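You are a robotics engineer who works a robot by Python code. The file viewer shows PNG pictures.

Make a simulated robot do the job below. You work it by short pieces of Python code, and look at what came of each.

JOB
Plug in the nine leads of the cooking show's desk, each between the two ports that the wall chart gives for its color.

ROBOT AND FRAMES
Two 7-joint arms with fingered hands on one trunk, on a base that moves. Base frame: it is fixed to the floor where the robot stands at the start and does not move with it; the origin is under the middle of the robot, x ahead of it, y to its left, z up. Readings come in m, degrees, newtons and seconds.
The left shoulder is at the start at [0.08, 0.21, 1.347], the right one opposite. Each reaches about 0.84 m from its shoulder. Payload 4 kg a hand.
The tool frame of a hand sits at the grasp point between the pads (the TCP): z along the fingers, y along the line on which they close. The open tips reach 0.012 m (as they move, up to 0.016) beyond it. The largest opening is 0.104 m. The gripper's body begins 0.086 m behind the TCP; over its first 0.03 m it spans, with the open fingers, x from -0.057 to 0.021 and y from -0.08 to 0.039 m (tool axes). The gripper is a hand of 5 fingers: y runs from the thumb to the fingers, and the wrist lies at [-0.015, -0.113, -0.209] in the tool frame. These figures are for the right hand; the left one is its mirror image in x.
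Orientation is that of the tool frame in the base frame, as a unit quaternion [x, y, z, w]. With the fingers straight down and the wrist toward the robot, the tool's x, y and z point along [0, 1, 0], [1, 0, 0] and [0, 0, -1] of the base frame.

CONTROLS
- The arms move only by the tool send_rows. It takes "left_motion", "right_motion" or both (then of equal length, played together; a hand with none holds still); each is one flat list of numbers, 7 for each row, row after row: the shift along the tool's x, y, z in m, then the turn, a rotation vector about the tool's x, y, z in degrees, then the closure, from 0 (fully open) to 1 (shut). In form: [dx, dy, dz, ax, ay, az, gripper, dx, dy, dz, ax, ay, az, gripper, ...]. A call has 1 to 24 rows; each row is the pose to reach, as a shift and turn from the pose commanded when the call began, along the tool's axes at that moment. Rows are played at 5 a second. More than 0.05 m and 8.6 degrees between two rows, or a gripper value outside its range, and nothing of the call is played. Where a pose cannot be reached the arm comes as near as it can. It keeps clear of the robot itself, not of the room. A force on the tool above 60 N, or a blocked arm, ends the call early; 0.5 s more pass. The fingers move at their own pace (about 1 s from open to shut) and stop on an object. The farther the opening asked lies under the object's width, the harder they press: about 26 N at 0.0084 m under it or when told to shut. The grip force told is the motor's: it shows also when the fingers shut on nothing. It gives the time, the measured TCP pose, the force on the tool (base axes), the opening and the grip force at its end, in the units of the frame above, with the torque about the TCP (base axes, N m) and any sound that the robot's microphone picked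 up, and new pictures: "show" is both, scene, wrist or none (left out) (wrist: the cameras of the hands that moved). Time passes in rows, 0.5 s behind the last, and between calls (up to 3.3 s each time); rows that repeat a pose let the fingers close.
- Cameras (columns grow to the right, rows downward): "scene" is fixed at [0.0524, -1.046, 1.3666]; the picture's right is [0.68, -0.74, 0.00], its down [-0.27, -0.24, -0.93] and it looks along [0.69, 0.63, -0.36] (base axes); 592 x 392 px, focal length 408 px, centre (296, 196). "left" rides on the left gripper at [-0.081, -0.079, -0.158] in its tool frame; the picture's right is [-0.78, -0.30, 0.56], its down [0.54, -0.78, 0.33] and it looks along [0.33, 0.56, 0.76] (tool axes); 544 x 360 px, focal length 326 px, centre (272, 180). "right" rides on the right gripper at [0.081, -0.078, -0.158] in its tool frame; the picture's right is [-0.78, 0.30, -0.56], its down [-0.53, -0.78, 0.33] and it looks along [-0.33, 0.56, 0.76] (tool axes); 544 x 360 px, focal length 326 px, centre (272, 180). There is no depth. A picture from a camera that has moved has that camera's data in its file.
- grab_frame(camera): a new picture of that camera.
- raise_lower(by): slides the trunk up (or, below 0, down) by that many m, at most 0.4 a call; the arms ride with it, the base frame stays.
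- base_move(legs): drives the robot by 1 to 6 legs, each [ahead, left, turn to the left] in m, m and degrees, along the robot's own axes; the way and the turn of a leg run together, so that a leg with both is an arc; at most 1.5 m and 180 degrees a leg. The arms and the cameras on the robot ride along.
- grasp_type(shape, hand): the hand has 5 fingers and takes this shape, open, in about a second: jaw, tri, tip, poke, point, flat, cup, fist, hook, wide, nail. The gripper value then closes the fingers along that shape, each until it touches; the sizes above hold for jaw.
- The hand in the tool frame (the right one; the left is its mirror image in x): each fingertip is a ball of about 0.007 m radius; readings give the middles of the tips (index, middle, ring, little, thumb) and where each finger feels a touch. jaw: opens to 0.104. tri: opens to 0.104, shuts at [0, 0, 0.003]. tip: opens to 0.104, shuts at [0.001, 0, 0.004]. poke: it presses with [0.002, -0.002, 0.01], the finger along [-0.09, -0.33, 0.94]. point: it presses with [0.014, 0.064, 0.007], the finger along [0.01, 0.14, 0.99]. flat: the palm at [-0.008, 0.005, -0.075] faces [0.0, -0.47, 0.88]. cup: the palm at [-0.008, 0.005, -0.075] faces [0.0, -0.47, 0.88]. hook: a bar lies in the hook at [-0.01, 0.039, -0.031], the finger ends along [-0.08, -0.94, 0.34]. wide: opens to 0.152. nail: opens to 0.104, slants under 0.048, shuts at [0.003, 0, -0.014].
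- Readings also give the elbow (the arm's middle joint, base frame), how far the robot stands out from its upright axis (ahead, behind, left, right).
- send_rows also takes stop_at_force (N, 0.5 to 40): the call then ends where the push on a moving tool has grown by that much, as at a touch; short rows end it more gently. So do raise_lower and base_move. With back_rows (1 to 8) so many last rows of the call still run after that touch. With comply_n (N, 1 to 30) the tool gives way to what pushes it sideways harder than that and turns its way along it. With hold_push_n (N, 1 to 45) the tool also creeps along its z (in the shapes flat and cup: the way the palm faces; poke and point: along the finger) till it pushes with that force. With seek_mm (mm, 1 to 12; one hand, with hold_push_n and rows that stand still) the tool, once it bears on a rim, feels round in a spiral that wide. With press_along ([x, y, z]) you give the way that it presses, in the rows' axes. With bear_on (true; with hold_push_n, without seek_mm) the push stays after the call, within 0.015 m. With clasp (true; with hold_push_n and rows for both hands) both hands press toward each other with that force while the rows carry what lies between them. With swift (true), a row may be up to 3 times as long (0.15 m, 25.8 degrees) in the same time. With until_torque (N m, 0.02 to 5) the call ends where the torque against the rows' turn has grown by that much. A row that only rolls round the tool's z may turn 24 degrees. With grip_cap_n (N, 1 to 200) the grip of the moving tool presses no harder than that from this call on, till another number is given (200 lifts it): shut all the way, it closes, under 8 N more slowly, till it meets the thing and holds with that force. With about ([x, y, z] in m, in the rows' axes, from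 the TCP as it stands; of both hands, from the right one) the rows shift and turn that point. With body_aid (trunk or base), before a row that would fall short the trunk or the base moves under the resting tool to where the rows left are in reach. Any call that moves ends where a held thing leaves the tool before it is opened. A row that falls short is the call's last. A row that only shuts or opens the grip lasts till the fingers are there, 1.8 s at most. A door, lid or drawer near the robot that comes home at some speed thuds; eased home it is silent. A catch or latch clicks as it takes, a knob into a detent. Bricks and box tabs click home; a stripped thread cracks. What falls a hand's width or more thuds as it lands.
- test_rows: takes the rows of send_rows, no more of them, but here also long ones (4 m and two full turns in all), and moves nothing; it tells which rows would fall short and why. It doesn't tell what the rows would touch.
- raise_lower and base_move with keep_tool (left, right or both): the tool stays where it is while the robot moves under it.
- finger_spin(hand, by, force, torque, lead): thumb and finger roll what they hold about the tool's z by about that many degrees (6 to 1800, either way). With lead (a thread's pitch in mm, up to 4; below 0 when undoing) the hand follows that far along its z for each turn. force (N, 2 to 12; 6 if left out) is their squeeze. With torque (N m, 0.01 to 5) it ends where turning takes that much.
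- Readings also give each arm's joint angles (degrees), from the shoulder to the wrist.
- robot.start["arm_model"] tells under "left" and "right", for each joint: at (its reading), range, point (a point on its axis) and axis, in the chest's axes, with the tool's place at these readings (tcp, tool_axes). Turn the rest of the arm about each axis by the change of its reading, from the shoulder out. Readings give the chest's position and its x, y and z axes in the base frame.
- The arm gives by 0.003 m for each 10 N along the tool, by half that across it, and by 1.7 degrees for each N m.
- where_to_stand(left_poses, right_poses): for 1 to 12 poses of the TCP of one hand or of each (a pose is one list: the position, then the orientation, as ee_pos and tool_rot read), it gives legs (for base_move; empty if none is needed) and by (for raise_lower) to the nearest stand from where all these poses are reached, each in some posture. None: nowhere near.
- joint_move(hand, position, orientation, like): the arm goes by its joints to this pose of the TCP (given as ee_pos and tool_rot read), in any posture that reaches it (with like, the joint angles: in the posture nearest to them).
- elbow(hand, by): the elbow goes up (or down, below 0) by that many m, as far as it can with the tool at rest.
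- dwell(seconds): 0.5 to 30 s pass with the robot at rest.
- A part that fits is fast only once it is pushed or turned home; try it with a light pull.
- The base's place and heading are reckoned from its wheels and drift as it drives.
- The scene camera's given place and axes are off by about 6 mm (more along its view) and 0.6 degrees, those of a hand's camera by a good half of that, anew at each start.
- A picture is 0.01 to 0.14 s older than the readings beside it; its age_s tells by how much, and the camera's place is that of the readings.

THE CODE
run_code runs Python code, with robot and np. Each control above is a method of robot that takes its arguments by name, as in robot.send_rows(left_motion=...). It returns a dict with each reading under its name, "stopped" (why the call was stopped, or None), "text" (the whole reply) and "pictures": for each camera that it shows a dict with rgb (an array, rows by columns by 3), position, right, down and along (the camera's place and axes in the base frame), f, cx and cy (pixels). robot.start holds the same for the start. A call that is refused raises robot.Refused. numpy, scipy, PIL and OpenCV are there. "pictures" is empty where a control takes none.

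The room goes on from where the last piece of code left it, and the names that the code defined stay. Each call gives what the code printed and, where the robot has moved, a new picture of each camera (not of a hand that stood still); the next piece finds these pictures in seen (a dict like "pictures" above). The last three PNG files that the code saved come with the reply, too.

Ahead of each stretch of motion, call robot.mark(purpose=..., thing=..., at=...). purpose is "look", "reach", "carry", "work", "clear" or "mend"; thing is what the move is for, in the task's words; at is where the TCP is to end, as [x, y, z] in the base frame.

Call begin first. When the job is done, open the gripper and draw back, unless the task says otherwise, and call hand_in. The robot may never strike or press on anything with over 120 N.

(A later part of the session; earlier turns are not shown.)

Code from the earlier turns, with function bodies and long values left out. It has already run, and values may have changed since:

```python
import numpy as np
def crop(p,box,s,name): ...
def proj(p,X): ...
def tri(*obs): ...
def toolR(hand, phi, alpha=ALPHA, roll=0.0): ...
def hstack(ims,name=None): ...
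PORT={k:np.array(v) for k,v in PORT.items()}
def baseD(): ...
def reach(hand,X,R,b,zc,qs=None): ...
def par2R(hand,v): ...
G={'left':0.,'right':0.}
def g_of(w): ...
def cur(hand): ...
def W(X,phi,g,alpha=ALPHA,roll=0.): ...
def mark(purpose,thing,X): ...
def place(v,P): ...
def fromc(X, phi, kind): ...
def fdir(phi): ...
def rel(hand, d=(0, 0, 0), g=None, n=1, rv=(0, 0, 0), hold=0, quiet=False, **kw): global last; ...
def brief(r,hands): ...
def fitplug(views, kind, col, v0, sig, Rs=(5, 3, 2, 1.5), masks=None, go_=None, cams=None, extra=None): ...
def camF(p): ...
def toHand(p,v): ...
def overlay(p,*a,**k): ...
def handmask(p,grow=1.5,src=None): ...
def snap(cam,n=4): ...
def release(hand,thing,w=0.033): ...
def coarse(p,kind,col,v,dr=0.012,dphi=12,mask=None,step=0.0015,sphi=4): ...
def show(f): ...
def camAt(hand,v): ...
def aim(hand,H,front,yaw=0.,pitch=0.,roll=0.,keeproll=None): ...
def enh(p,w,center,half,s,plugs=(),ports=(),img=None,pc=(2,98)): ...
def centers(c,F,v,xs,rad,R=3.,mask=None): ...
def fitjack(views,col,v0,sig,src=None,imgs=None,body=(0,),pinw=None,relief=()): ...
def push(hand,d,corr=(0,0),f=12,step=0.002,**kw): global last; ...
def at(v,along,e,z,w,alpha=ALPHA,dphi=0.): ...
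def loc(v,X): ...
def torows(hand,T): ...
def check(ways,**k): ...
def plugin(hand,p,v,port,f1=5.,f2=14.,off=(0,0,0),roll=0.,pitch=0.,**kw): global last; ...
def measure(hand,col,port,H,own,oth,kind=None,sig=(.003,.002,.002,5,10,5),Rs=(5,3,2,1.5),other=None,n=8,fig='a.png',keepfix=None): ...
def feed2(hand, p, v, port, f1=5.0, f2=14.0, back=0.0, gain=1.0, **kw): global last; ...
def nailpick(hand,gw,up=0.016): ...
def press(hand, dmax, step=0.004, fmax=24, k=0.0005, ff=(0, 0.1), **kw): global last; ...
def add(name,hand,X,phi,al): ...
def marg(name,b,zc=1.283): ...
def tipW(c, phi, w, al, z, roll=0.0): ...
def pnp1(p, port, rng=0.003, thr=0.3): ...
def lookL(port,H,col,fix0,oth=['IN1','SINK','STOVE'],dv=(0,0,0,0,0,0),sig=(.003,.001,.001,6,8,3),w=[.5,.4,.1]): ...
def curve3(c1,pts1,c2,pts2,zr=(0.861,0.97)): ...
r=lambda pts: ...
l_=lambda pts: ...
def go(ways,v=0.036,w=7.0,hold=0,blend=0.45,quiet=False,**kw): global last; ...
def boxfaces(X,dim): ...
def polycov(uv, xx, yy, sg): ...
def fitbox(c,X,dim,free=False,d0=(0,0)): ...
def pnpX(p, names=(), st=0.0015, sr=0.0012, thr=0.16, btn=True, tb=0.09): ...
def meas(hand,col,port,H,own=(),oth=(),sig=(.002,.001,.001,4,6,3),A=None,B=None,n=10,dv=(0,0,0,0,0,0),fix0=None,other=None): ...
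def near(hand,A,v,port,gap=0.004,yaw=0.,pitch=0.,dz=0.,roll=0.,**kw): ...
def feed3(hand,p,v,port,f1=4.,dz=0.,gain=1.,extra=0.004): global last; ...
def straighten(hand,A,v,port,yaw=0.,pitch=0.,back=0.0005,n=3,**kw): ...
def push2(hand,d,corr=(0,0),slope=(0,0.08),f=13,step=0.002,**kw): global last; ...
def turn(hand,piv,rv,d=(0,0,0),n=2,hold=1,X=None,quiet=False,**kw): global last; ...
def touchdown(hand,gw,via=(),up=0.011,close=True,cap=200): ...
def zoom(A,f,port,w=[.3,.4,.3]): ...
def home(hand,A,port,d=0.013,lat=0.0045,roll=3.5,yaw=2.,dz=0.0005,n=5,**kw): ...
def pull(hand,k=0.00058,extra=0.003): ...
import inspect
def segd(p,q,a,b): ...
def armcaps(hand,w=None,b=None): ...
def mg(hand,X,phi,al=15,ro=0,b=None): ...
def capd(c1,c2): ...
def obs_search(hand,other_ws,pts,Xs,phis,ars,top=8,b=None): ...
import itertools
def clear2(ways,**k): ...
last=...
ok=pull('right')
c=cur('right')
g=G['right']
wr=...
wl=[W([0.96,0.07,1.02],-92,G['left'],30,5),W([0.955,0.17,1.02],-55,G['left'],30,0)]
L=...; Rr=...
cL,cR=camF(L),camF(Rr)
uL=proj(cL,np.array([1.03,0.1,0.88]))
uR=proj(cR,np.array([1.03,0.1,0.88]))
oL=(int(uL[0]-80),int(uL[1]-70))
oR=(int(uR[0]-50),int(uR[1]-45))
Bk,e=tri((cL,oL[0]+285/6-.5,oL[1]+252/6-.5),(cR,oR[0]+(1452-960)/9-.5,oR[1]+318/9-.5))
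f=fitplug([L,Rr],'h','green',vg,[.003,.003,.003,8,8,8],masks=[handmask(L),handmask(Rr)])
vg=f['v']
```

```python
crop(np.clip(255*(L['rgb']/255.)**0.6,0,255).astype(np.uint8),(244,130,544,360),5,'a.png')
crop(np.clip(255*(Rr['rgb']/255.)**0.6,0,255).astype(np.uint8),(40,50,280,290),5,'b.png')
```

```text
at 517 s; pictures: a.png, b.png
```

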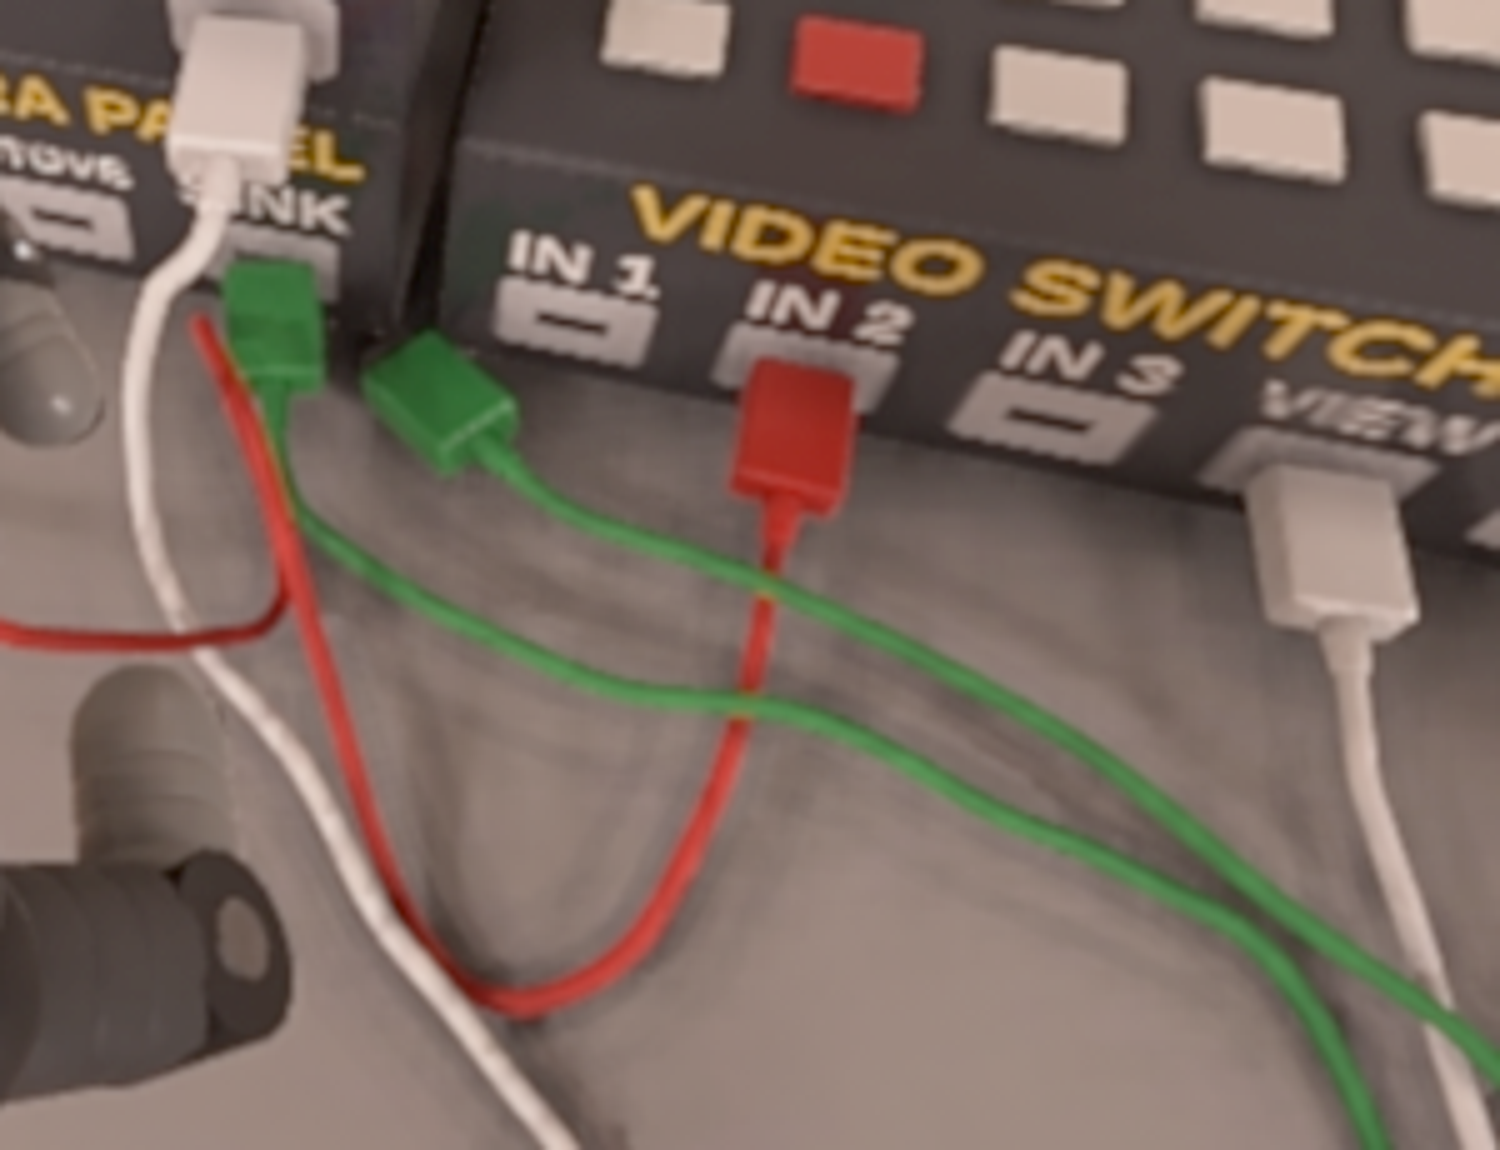

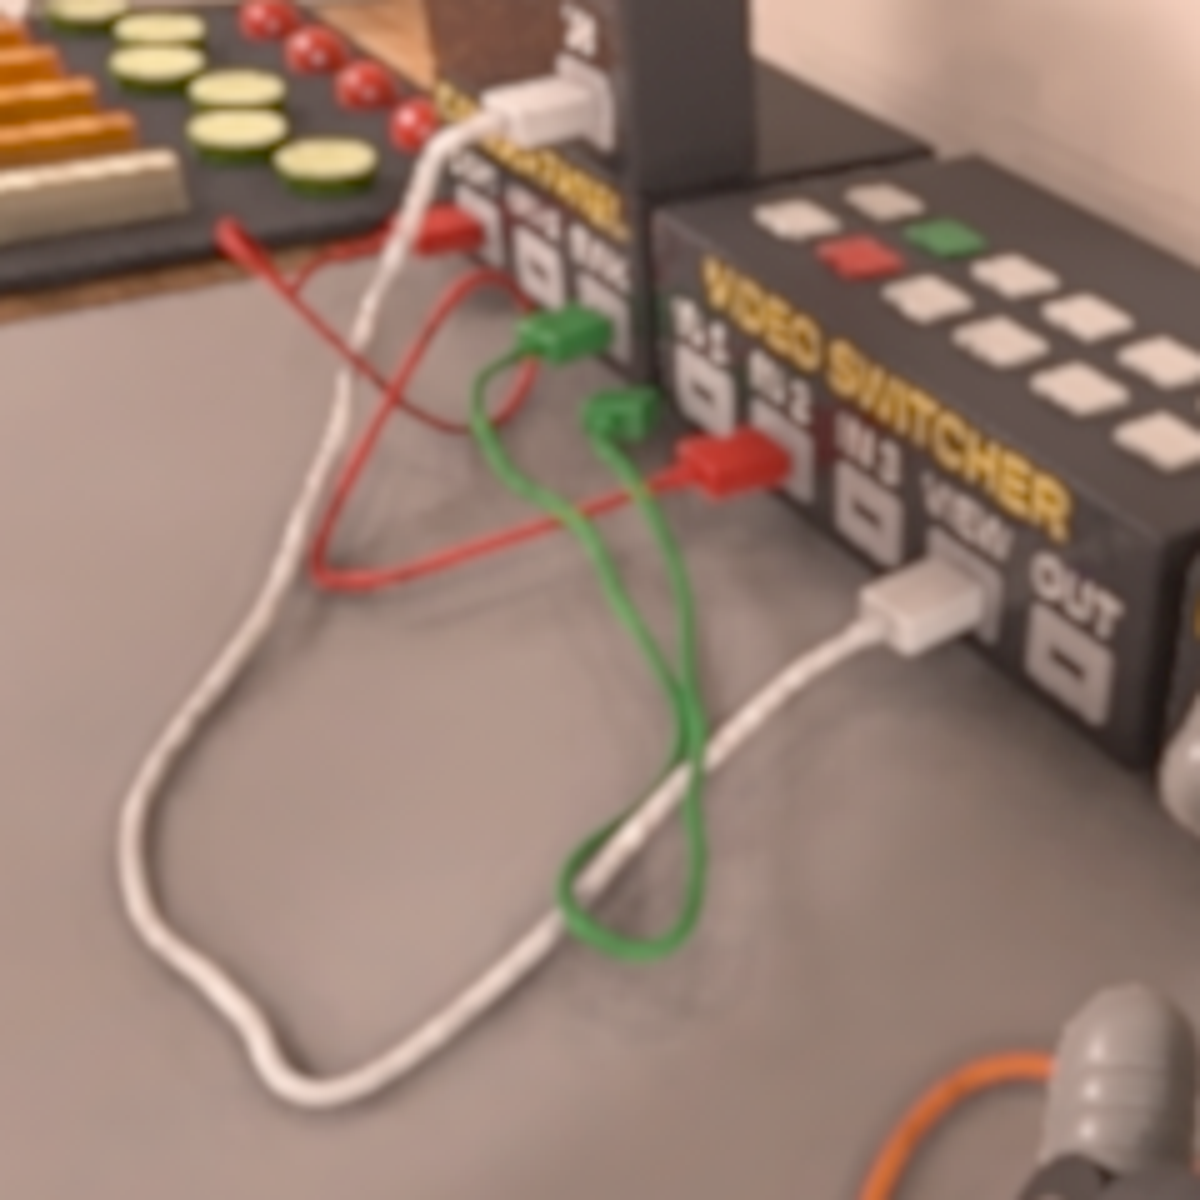

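```python
fl=lambda P:[(244+x/5-.5,130+y/5-.5) for x,y in P];fr=lambda P:[(40+x/5-.5,50+y/5-.5) for x,y in P]
print('G2');curve3(cL,fl([(520,470),(590,522),(770,585),(900,645),(1050,725),(1200,850),(1350,965),(1480,1050)]),cR,fr([(598,425),(610,452),(640,490),(668,540),(685,610),(692,700),(698,800),(697,890),(680,935),(640,950),(590,930)]),zr=(0.861,0.95))
print('G1');curve3(cL,fl([(280,440),(310,520),(420,600),(600,685),(750,703),(900,760),(1100,862),(1240,925),(1330,1040),(1375,1140)]),cR,fr([(520,345),(488,372),(478,415),(495,460),(530,495),(572,520),(600,570),(640,640),(685,715),(680,760),(620,825),(575,865),(565,895),(590,930)]),zr=(0.861,0.95))
print('red');curve3(cL,fl([(765,620),(740,760),(680,890),(600,975),(520,1003),(440,950),(370,850),(320,680),(280,500),(240,390),(205,322)]),cR,fr([(680,475),(640,492),(560,522),(450,560),(370,582),(325,580),(320,555),(345,490),(390,400),(435,320),(465,285),(490,275),(520,298)]),zr=(0.861,0.96))
print('white');curve3(cL,fl([(215,205),(160,280),(135,400),(145,520),(185,630),(250,715),(330,830),(400,945),(500,1075),(560,1145)]),cR,fr([(490,120),(440,145),(410,220),(370,300),(350,370),(335,440),(300,530),(260,620),(200,705),(145,780),(130,850),(150,925)]),zr=(0.861,0.98))
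for ph in (-118,-140,-165,40,55,65): print(ph,[mg('left',X,ph,al) for X in ([1.0,0.04,0.885],[0.94,0.10,0.885]) for al in (5,20)])
```

```text
G2
(347.5, 223.5) ('best', array([1.049, 0.129, 0.881]), np.float64(1.5))
(361.5, 233.9) [[1.042, 0.113, 0.879]]
(397.5, 246.5) [[1.035, 0.078, 0.885], [1.024, 0.082, 0.907]]
(423.5, 258.5) [[1.025, 0.056, 0.893], [1.018, 0.06, 0.907], [1.016, 0.061, 0.913]]
(453.5, 274.5) [[1.017, 0.03, 0.891]]
(483.5, 299.5) [[1.005, 0.002, 0.882]]
(513.5, 322.5) [[0.993, -0.022, 0.879]]
(539.5, 339.5) [[0.983, -0.038, 0.883]]
G1
(299.5, 217.5) [[1.041, 0.179, 0.887]]
(305.5, 233.5) [[1.027, 0.169, 0.882]]
(327.5, 249.5) [[1.013, 0.143, 0.887]]
(363.5, 266.5) [[1.007, 0.107, 0.882], [1.0, 0.108, 0.901]]
(393.5, 270.1) [[1.011, 0.079, 0.881], [0.993, 0.086, 0.927]]
(423.5, 281.5) [[1.002, 0.056, 0.896], [0.986, 0.066, 0.939]]
(463.5, 301.9) [[0.994, 0.023, 0.894], [0.986, 0.03, 0.916], [0.975, 0.042, 0.949]]
(491.5, 314.5) [[0.989, 0.003, 0.897], [0.979, 0.015, 0.926]]
(509.5, 337.5) [[0.983, -0.024, 0.865]]
(518.5, 357.5) [[0.969, -0.031, 0.863]]
red
(396.5, 253.5) [[1.028, 0.078, 0.883], [0.995, 0.09, 0.957]]
(391.5, 281.5) [[1.0, 0.08, 0.88], [0.978, 0.089, 0.942]]
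(379.5, 307.5) [[0.975, 0.086, 0.875], [0.963, 0.092, 0.919]]
(363.5, 324.5) [[0.958, 0.097, 0.868], [0.953, 0.1, 0.894]]
(347.5, 330.1) [[0.95, 0.11, 0.864], [0.948, 0.111, 0.874]]
(331.5, 319.5) [[0.954, 0.126, 0.867]]
(317.5, 299.5) [[0.967, 0.142, 0.872]]
(307.5, 265.5) [[0.991, 0.158, 0.891]]
(299.5, 229.5) [[1.017, 0.172, 0.91]]
(291.5, 207.5) [[1.037, 0.185, 0.913]]
(284.5, 193.9) ('best', array([1.059, 0.2  , 0.897]), np.float64(1.6))
white
(286.5, 170.5) [[1.045, 0.19, 0.963]]
(275.5, 185.5) [[1.033, 0.197, 0.954]]
(270.5, 209.5) [[1.021, 0.2, 0.929]]
(272.5, 233.5) [[1.006, 0.196, 0.911]]
(280.5, 255.5) [[0.992, 0.185, 0.896]]
(293.5, 272.5) [[0.981, 0.169, 0.89]]
(309.5, 295.5) [[0.967, 0.15, 0.88]]
(323.5, 318.5) [[0.952, 0.133, 0.873]]
(343.5, 344.5) [[0.936, 0.112, 0.87]]
(355.5, 358.5) [[0.929, 0.1, 0.87]]
-118 [31, 26, 24, 18]
-140 [24, 20, 17, 13]
-165 [18, 4, 12, 8]
40 [19, 25, 24, 26]
55 [13, 19, 20, 24]
65 [9, 14, 17, 21]
at 517 s; pictures: none, as the robot has not moved
```

```python
cg=place(vg,np.array([-0.024,0,0]));print(np.round(cg,4))
def tipR(hand,c,phi,w,al,roll=0.):
    R=toolR(hand,phi,al,roll);return W(np.array(c)-R@[0,0,0.0033],phi,g_of(w),al,roll)
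gw=tipR('left',cg,49,0.029,22,-8);print(np.round(gw,4),np.round(tipW(cg,49,0.029,33,0.8728),4))
hv=gw.copy();hv[:3]+=[-0.018,-0.012,0.05]
for w in (hv,gw):
    q,e,m,el=reach('left',w[:3],par2R('left',w),baseD(),1.283);print(e,m,np.round(el,2),np.round(q),np.round(camAt('left',w)['position'],3))
wl=[W([0.98,0.13,1.0],0,gw[6],25,-3),hv]
wr=[W([0.975,-0.26,0.99],118,G['right'],38,-20)]
check({'left':wl+[gw],'right':wr});clear2({'left':wl+[gw],'right':wr})
obs_search('right',[gw,W([1.04,0.124,0.888],0,1,37)],[cg+[0.015,0,0],PORT['IN1']],list(itertools.product((0.95,0.99,1.02),(-0.16,-0.22,-0.28),(0.96,1.0))),(95,110,125),((35,0),(35,-20),(50,-12)),top=8)
```

```text
[1.0605 0.1421 0.8731]
[ 1.0594  0.1414  0.8761 49.     22.     -8.      0.7212] [ 1.0594  0.1407  0.8728 49.     33.      0.      0.7212]
3.746231959927841e-16 27.76107294860546 [ 0.77 -0.12  1.12] [-15.  58.  56.  47. -80. -87. 127.] [1.09  0.111 1.112]
2.800388038201537e-16 28.006602404147827 [ 0.78 -0.08  1.11] [ -5.  58.  44.  30. -72. -84. 137.] [1.108 0.123 1.062]
18 rows: ['every row is in reach']
arm-arm clearance cm [27, 26, 26, 25, 25, 24, 23, 21, 20, 18, 17, 15, 14, 14, 14, 15, 16, 16]
at 517 s; pictures: scene
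```

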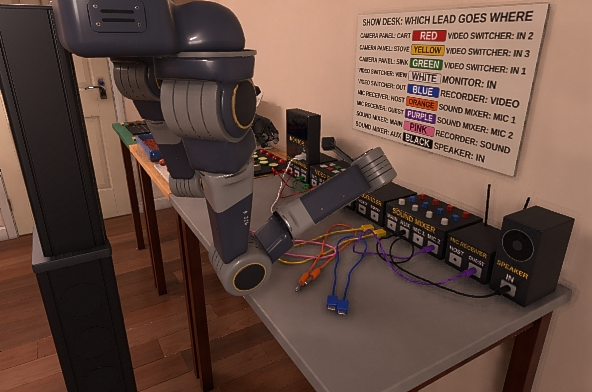

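```python
clear2({'left':wl+[gw]})
last=robot.grasp_type(shape='tip',hand='left');G['left']=0.;brief(last,['left'])
mark('mend','green lead plug, out of IN 1',gw)
if check({'left':wl}):
    go({'left':wl},v=0.03)
    L=snap('left',12);Rr=snap('right',12)
    pnpX(L,[],thr=0.2);pnpX(Rr,['IN1','OUT','STOVE','IN3'],thr=0.2)
    f=fitplug([L,Rr],'h','green',vg,[.002,.002,.001,3,3,3],masks=[handmask(L),handmask(Rr,0.8,L)]);show(f)
    hstack([overlay(L,[('h',f['v'])],center=vg[:3],half=(85,70),s=5,gamma=0.6,pts=f['pts'][0]),overlay(Rr,[('h',f['v'])],center=vg[:3],half=(45,38),s=9,gamma=0.6,pts=f['pts'][1])],'a.png')
```

```text
arm-arm clearance cm [27, 26, 25, 24, 23, 22, 21, 19, 17, 15, 13, 12, 11, 10, 10, 11, 12, 12]
left [  0.9532   0.1685   1.0196 -54.6607  29.9458   0.0239] F [1.2 0.9 0.2] M [ 0.01 -0.02  0.04] open 0.0922 grip 0.0 q [ 38.  27.   8.  99.  27. -89.   8.]
  t 517.5  
17 rows: ['every row is in reach']
left [ 1.0423  0.1297  0.9266 48.7906 22.1592 -7.9769] F [0.3 0.3 0.1] M [-0.01  0.03 -0.01] open 0.0273 grip 0.1 q [   2.   49.    6.   49.  -40. -102.  134.]
  t 521.5  
pnpX left [] fix [0. 0. 0.] [0. 0. 0.] res []
pnpX right ['IN1', 'OUT', (0, 0)] fix [0.9 0.3 0.7] [-0.   -0.01  0.  ] res [0.08 0.1  0.09]
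[  1.0742   0.1608   0.8654  48.9994 -16.9914  -3.0851] med 0.17 n 132 bias [-0.58 -0.13] sd [0.1 0.2 0.5] [0.7 2.  2. ]
at 522 s; pictures: scene, left, a.png
```

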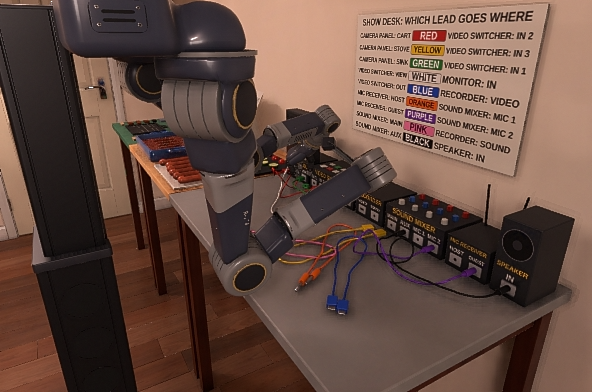

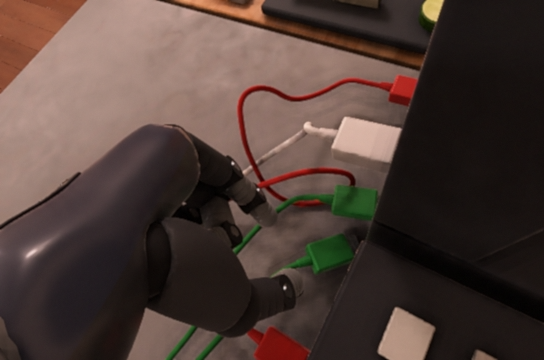

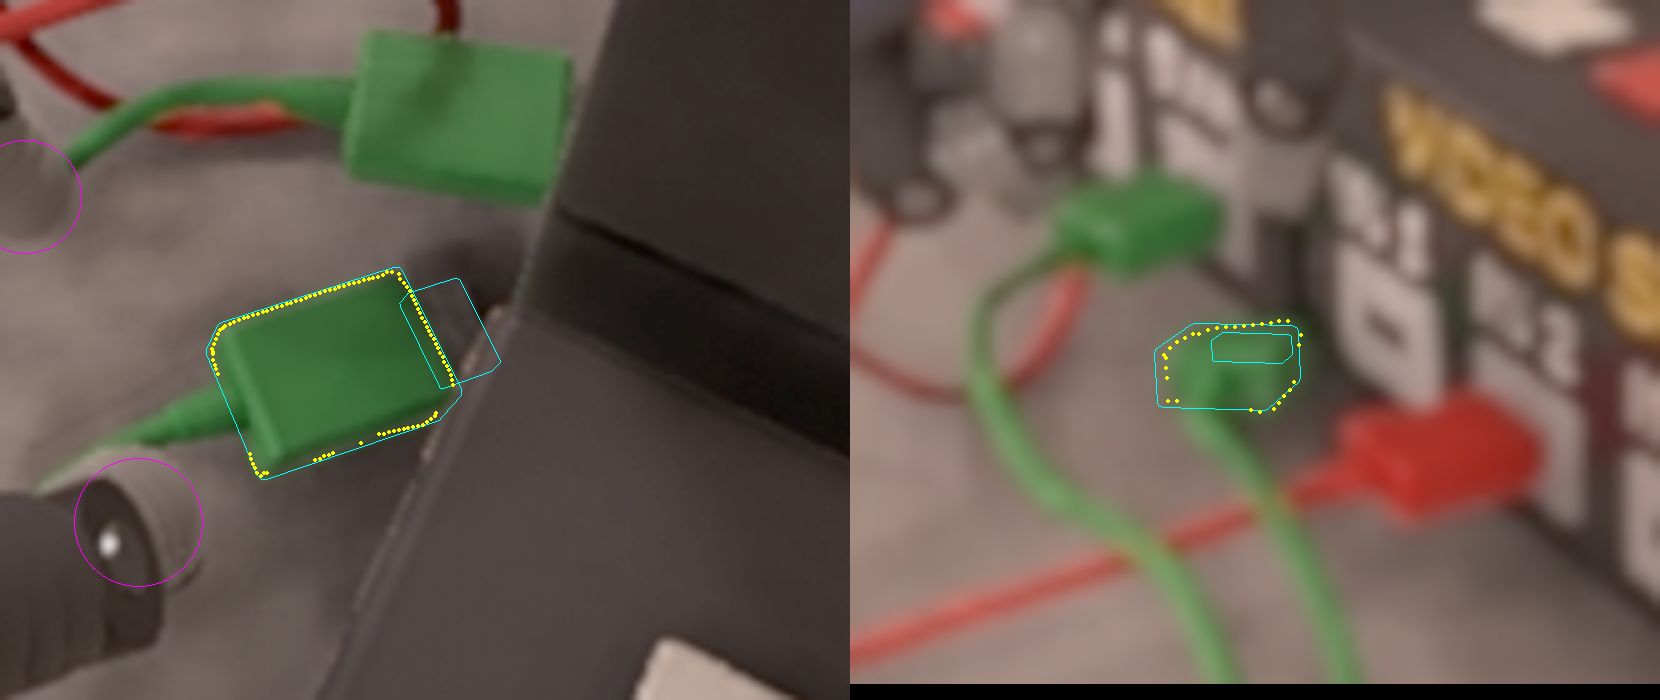

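```python
vg=f['v'];cg=place(vg,np.array([-0.0235,0,0]))+0.002*fdir(49+90)
gw=tipR('left',cg,49,0.033,22,-8);print(np.round(gw,4))
go({'left':[gw+[*(-0.010*fdir(49))[:2],0.016,0,0,0,0]]},v=0.018,quiet=True)
go({'left':[gw+[*(-0.006*fdir(49))[:2],0.003,0,0,0,0],gw]},v=0.005,stop_at_force=2.2)
L=snap('left',10);Rr=snap('right',10);pnpX(Rr,['OUT','IN3'],thr=0.2)
f=fitplug([L],'h','green',vg,[.002,.002,.001,3,2,2],masks=[handmask(L)]);show(f)
hstack([overlay(L,[('h',f['v'])],center=vg[:3],half=(85,70),s=5,gamma=0.6,pts=f['pts'][0]),overlay(Rr,[('h',f['v'])],center=vg[:3],half=(45,38),s=9,gamma=0.6)],'a.png')
H=toHand(L,f['v']);print(H[0],H[0]-0.0235*H[1][:,0],last['left_fingertips'][0],last['left_fingertips'][4])
```

```text
[ 1.0569  0.1445  0.8753 49.     22.     -8.      0.6827]
left [ 1.0572  0.1444  0.8752 49.1273 21.8701 -8.084 ] F [-1.2  0.2  2.3] M [0.03 0.02 0.03] open 0.0315 grip 0.1 q [  5.  52.   7.  34. -40. -92. 140.]
  t 524.7  {'left_touch': [[0.0059, 0.0235, 0.0106], None, None, None, None]}
pnpX right ['OUT', (0, 0)] fix [0.7 0.  0.9] [ 0.   -0.02  0.  ] res [0.07 0.16]
[  1.0736   0.1607   0.8652  49.0662 -16.6175  -3.6873] med 0.14 n 96 bias [-0.28] sd [0.3 0.2 1. ] [0.7 1.8 1.8]
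[-0.0187 -0.0005  0.0183] [-0.0003 -0.0013  0.0038] [0.0, 0.0225, 0.0044] [-0.0006, -0.0243, 0.0027]
at 525 s; pictures: scene, left, a.png
```

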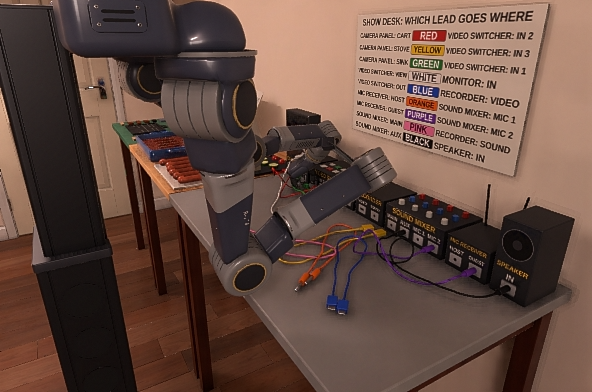

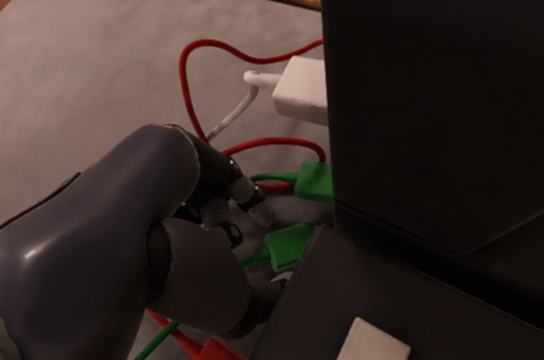

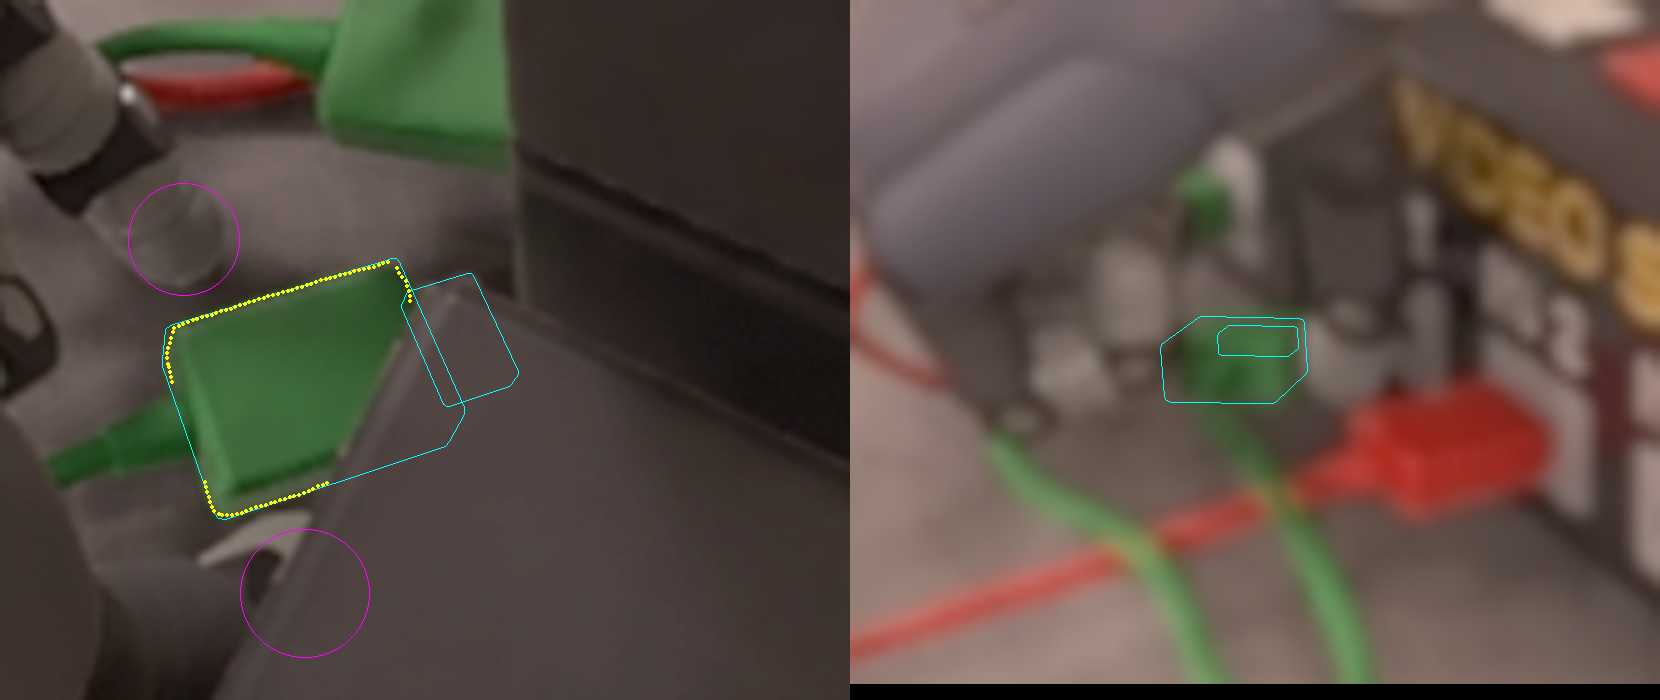

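```python
rel('left',(*(0.0018*fdir(49))[:2],0.0012),g=1.0,hold=1,grip_cap_n=22);print(last['left_fingertips'][0],last['left_fingertips'][4])
L=snap('left',8);f=fitplug([L],'h','green',f['v'],[.002,.002,.001,4,4,4],masks=[handmask(L)]);show(f);HL=toHand(L,f['v']);print(HL[0],HL[0]-0.022*HL[1][:,0])
overlay(L,[('h',f['v'])],center=vg[:3],half=(85,70),s=5,gamma=0.6,pts=f['pts'][0]).save('a.png')
pre=aim('left',HL,PORT['IN1']-[0.026,0,0],yaw=0,pitch=0,roll=0);print(np.round(pre,3),np.round(aim('left',HL,PORT['IN1']-[0.026,0,0],keeproll=0),3))
```

```text
left [ 1.0582  0.1437  0.8771 49.1273 21.8701 -8.084 ] F [ 0.1  0.5 -0.4] M [ 0.02 -0.01  0.  ] open 0.0144 grip 15.5 q [  5.  53.   7.  33. -40. -92. 140.]
  t 525.6  {'left_touch': [[0.0013, 0.0109, 0.0056], None, None, None, [-0.0012, -0.0096, 0.0029]]}
[0.0001, 0.0171, 0.0051] [0.0001, -0.0165, 0.0037]
[  1.0724   0.1606   0.8653  44.3785 -15.3783  -3.8707] med 0.12 n 61 bias [-0.75] sd [0.3 0.2 1. ] [0.9 2.5 3.7]
[-0.017   0.0011  0.0177] [0.0004 0.0021 0.0042]
[ 1.035  0.122  0.888  2.523 37.472 -5.122  1.   ] [ 1.035  0.122  0.888  2.513 37.697 -0.     1.   ]
at 526 s; pictures: scene, left, a.png
```

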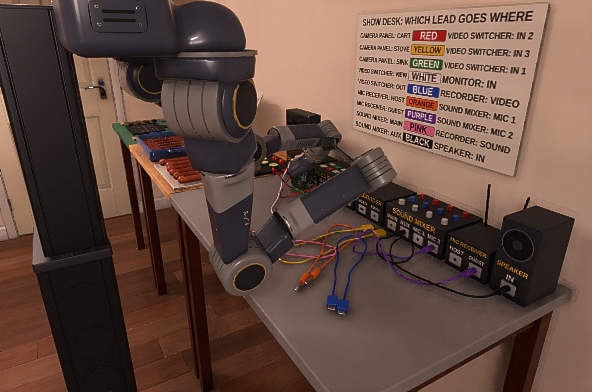

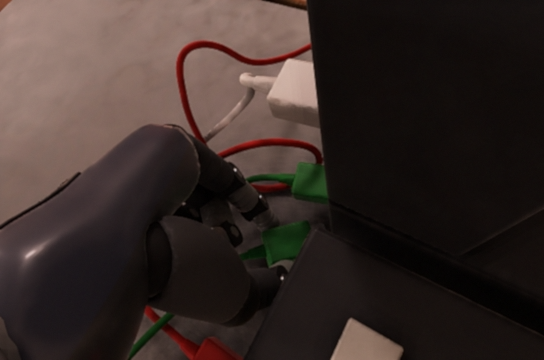

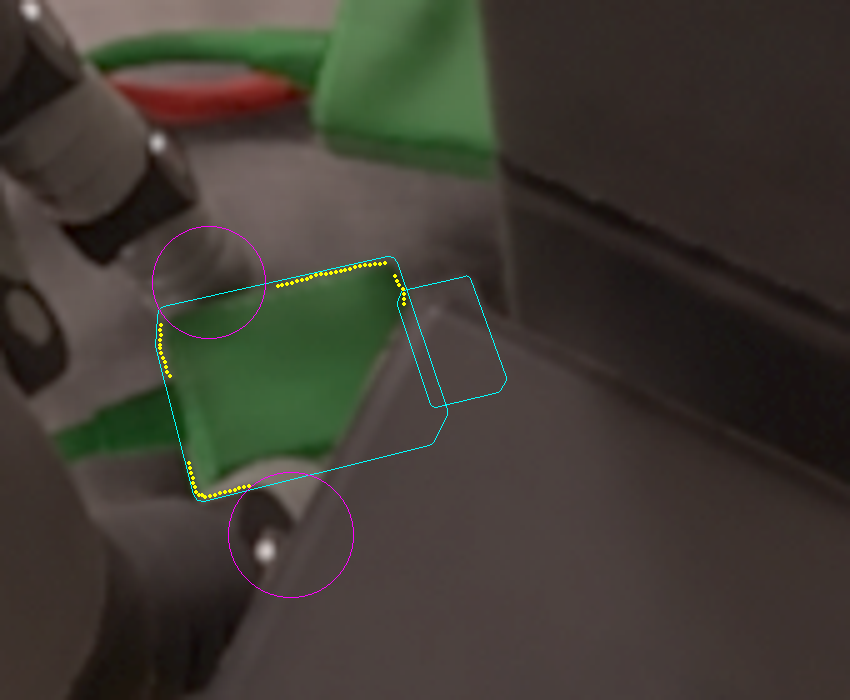

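```python
pre=aim('left',HL,PORT['IN1']-[0.026,0,0],keeproll=0)+[-0.0015,0.0015,0,0,0,0,0]
c=cur('left');wl=[c+[-0.008,0,0.012,0,0,0,0],W([1.036,0.131,0.905],25,1,30,-4),pre+[0,0,0.012,0,0,0,0],pre]
if check({'left':wl}):
    go({'left':wl},v=0.014,hold=1)
    A,B,f=meas('left','green','IN1',HL,own=['IN1','IN3'],oth=['OUT','IN3','STOVE','IN1'],sig=(.002,.001,.001,4,6,1.5),n=12)
```

```text
10 rows: ['every row is in reach']
left [ 1.0346  0.1245  0.8852  2.7609 37.7919 -0.0636] F [ 0.1  1.3 -0.5] M [-0.   -0.02  0.  ] open 0.0152 grip 21.7 q [ 11.  17.  -4.  80. -38. -63. 107.]
  t 528.1  {'left_touch': [[-0.0001, 0.0101, 0.0037], None, None, None, [-0.0012, -0.0109, 0.002]]}
pnpX left ['IN1', (0, 0)] fix [ 1.1 -2.7  1.3] [-0.01 -0.01 -0.  ] res [0.05 0.12]
pnpX right ['OUT', 'STOVE', 'IN1'] fix [ 0.7 -0.1  0.7] [-0.   -0.01  0.  ] res [0.06 0.03 0.03]
[ 1.0582  0.1238  0.883  -1.3507  2.5486  4.2442] med 0.11 n 114 bias [-0.31 -0.21] sd [0.2 0.3 0.6] [0.7 1.8 1.3]
pred [1.0583 0.1243 0.8823 0.1623 0.0922 5.026 ]  tip-port mm [-17.8  -0.3  -0.8]
at 528 s; pictures: scene, left, a.png
```

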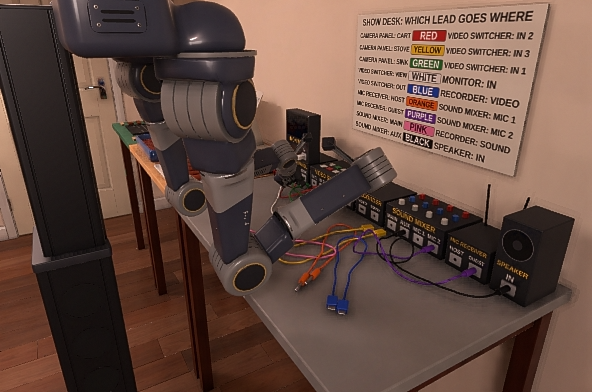

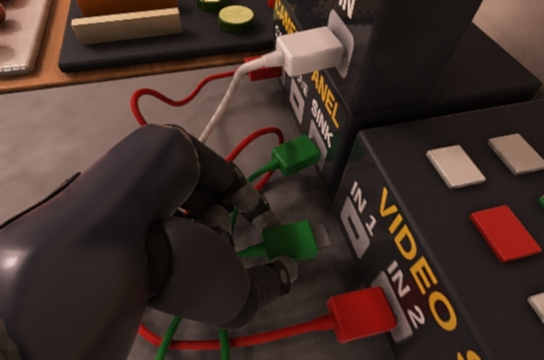

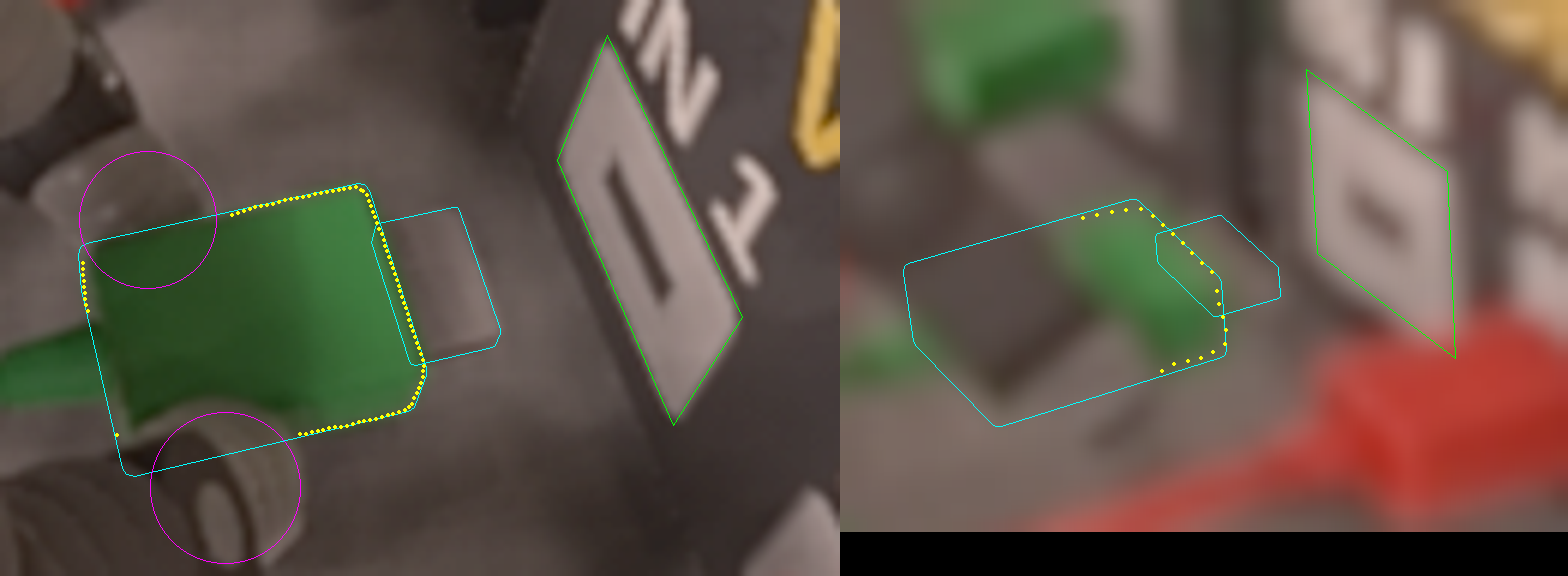

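```python
mark('work','green lead plug into VIDEO SWITCHER IN 1',pre+[0.026,0,0,0,0,0,0])
HL=near('left',A,f['v'],'IN1',gap=0.004,yaw=3,pitch=0,roll=0,dz=0.0003,grip_cap_n=200)
A,B,f=meas('left','green','IN1',HL,own=['IN1'],oth=['OUT','IN3','STOVE','IN1'],sig=(.002,.001,.001,4,6,3),n=12,fix0=A['fix'])
```

```text
left [ 1.0479  0.1214  0.8879  6.9226 34.7428 -4.1635] F [1.  0.4 0. ] M [ 0.    0.02 -0.06] open 0.0147 grip 25.8 q [  9.  23.  -3.  76. -35. -70. 108.]
  t 529.7  {'left_touch': [[-0.0008, 0.0107, 0.004], None, None, None, [-0.0015, -0.0101, 0.0018]]}
pnpX left [(0, 0), (0, 1), (1, 0)] fix [ 1.2 -1.5  0.8] [-0. -0. -0.] res [0.18 0.14 0.14]
pnpX right ['OUT'] fix [ 0.8 -0.1  0.6] [ 0.   -0.01 -0.01] res [0.02]
[ 1.0732  0.1239  0.8835  3.6429 -0.3275 -0.3755] med 0.08 n 100 bias [-0.13 -0.18] sd [0.2 0.3 0.7] [0.9 2.5 2.3]
pred [ 1.0731  0.1238  0.8834  2.894  -0.0349 -0.0709]  tip-port mm [-2.8  0.6 -0.7]
at 530 s; pictures: scene, left, a.png
```

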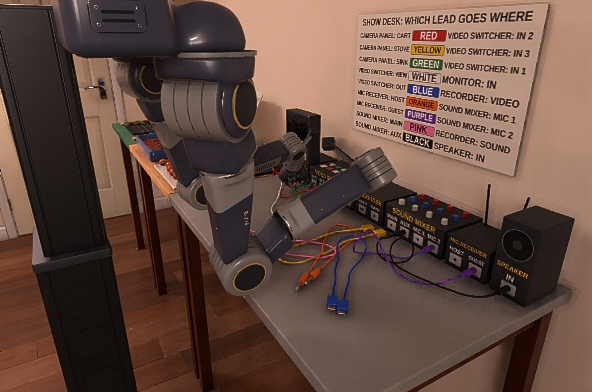

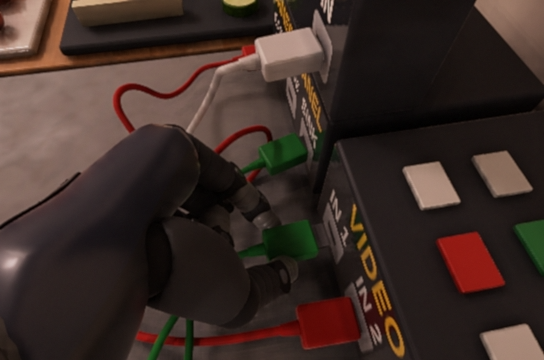

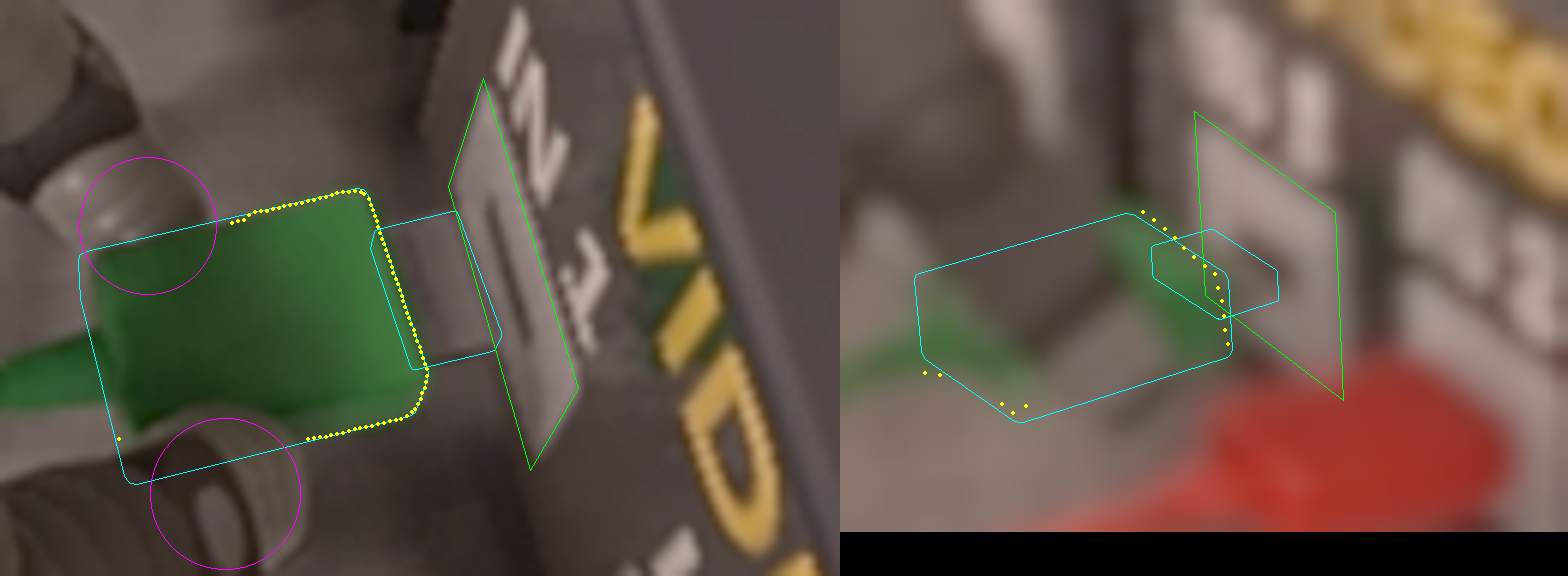

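```python
v=f['v'].copy();v[1]-=0.0003
HL=feed3('left',A,v,'IN1',f1=4,dz=0.0004,gain=0.8)
print(last.get('heard'))
A,B,f=meas('left','green','IN1',HL,own=[],oth=['OUT','IN3','STOVE'],sig=(.002,.001,.001,4,6,3),n=8,fix0=A['fix'])
```

```text
left [ 1.0518  0.1215  0.8895  6.9226 34.7428 -4.1635] F [-0.6 -0.4 -1.2] M [ 0.   -0.01 -0.01] open 0.0145 grip 25.8 q [  9.  24.  -3.  74. -35. -70. 108.]
  t 531.3 stopped in row 5 (left hand): the force on the tool changed by as much as was asked; the commanded pose now lies on the row's line, as far along as the tool got {'left_touch': [[-0.0004, 0.0111, 0.004], None, None, None, [-0.0014, -0.0099, 0.0021]]}
None
pnpX left [(0, 0), (0, 1), (1, 0)] fix [ 2.1 -1.2  0.3] [-0. -0.  0.] res [0.1  0.1  0.14]
pnpX right ['OUT'] fix [ 0.8 -0.1  0.7] [ 0.01 -0.01 -0.01] res [0.02]
[ 1.0782  0.1242  0.8846  3.935  -0.9753 -0.482 ] med 0.1 n 100 bias [-0.12 -0.12] sd [0.2 0.3 0.7] [0.9 2.5 2.4]
pred [ 1.0784  0.1238  0.8845  3.6046 -0.4553 -0.3149]  tip-port mm [2.2 1.  0.3]
at 531 s; pictures: scene, left, a.png
```

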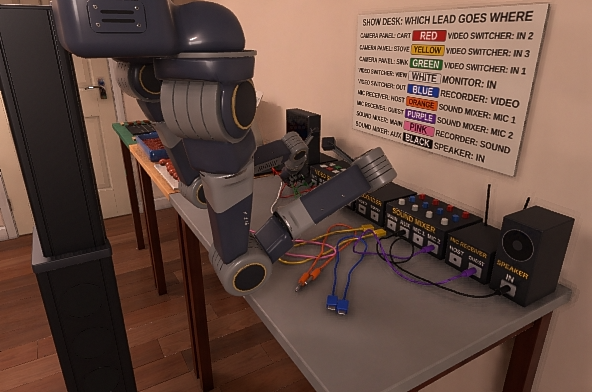

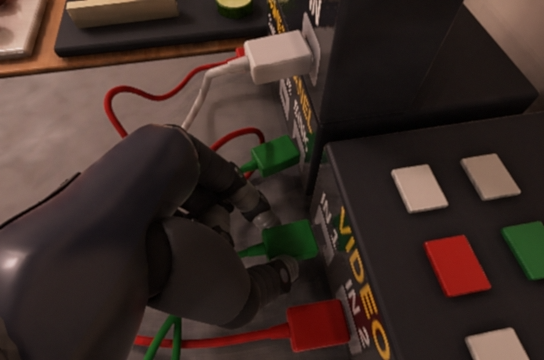

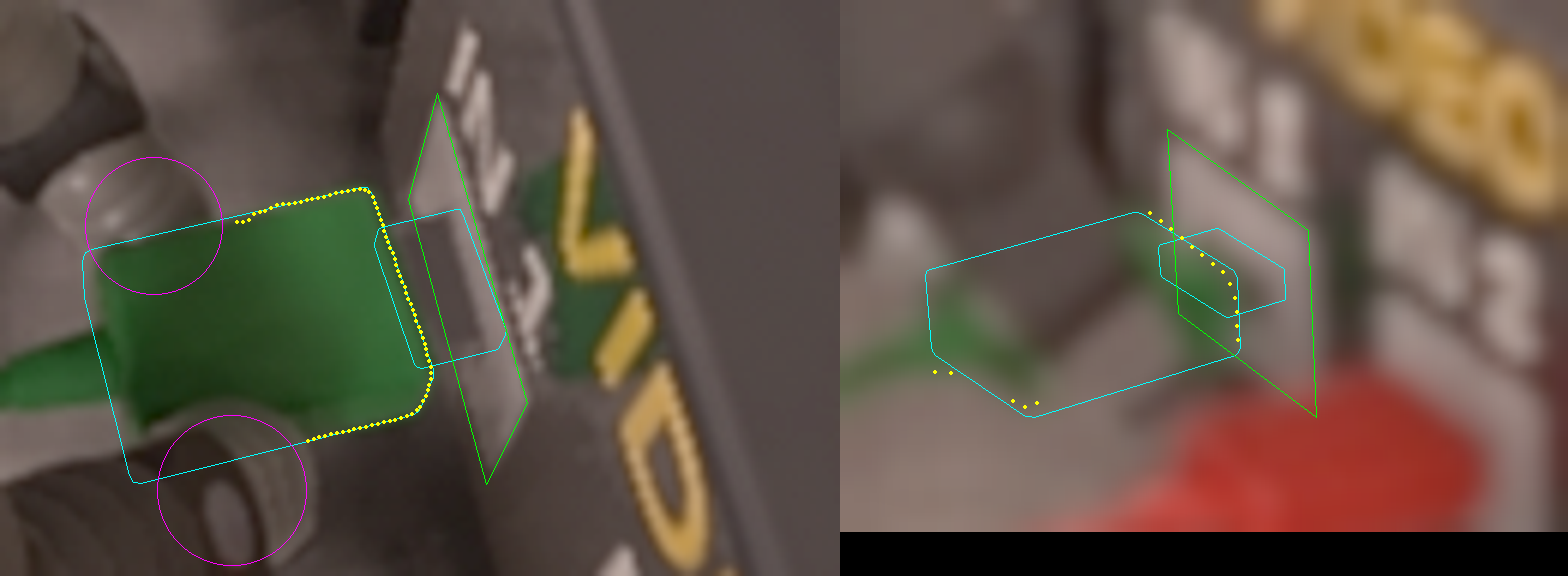

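```python
h=home('left',A,'IN1',roll=2.5);print(h)
A,B,f=meas('left','green','IN1',toHand(A,f['v']),own=[],oth=['OUT','IN3','STOVE'],sig=(.003,.002,.002,4,6,3),n=6,fix0=A['fix'])
```

```text
left [ 1.0604  0.1207  0.8879  9.5416 34.0371 -6.3376] F [-13.5   2.3   1. ] M [0.05 0.01 0.06] open 0.0146 grip 25.7 q [  8.  27.  -2.  71. -34. -72. 110.]
  t 532.7  {'left_touch': [[0.0009, 0.0123, 0.0042], None, None, None, [0.0014, -0.0095, 0.0024]]}
None
pnpX left [(0, 0), (0, 1), (1, 0)] fix [ 0.7 -1.3 -0.1] [-0.  0.  0.] res [0.2  0.13 0.19]
pnpX right ['OUT'] fix [ 1.1 -0.2  0.7] [ 0.   -0.02 -0.01] res [0.03]
[ 1.0828  0.1242  0.8828  5.8914 -3.5402 -3.3284] med 0.18 n 92 bias [-0.02 -0.24] sd [0.2 0.4 1.1] [1.1 2.9 2.6]
pred [ 1.0852  0.1238  0.8838  6.454  -1.548  -2.7803]  tip-port mm [ 6.8  1.2 -1.9]
at 533 s; pictures: scene, left, a.png
```

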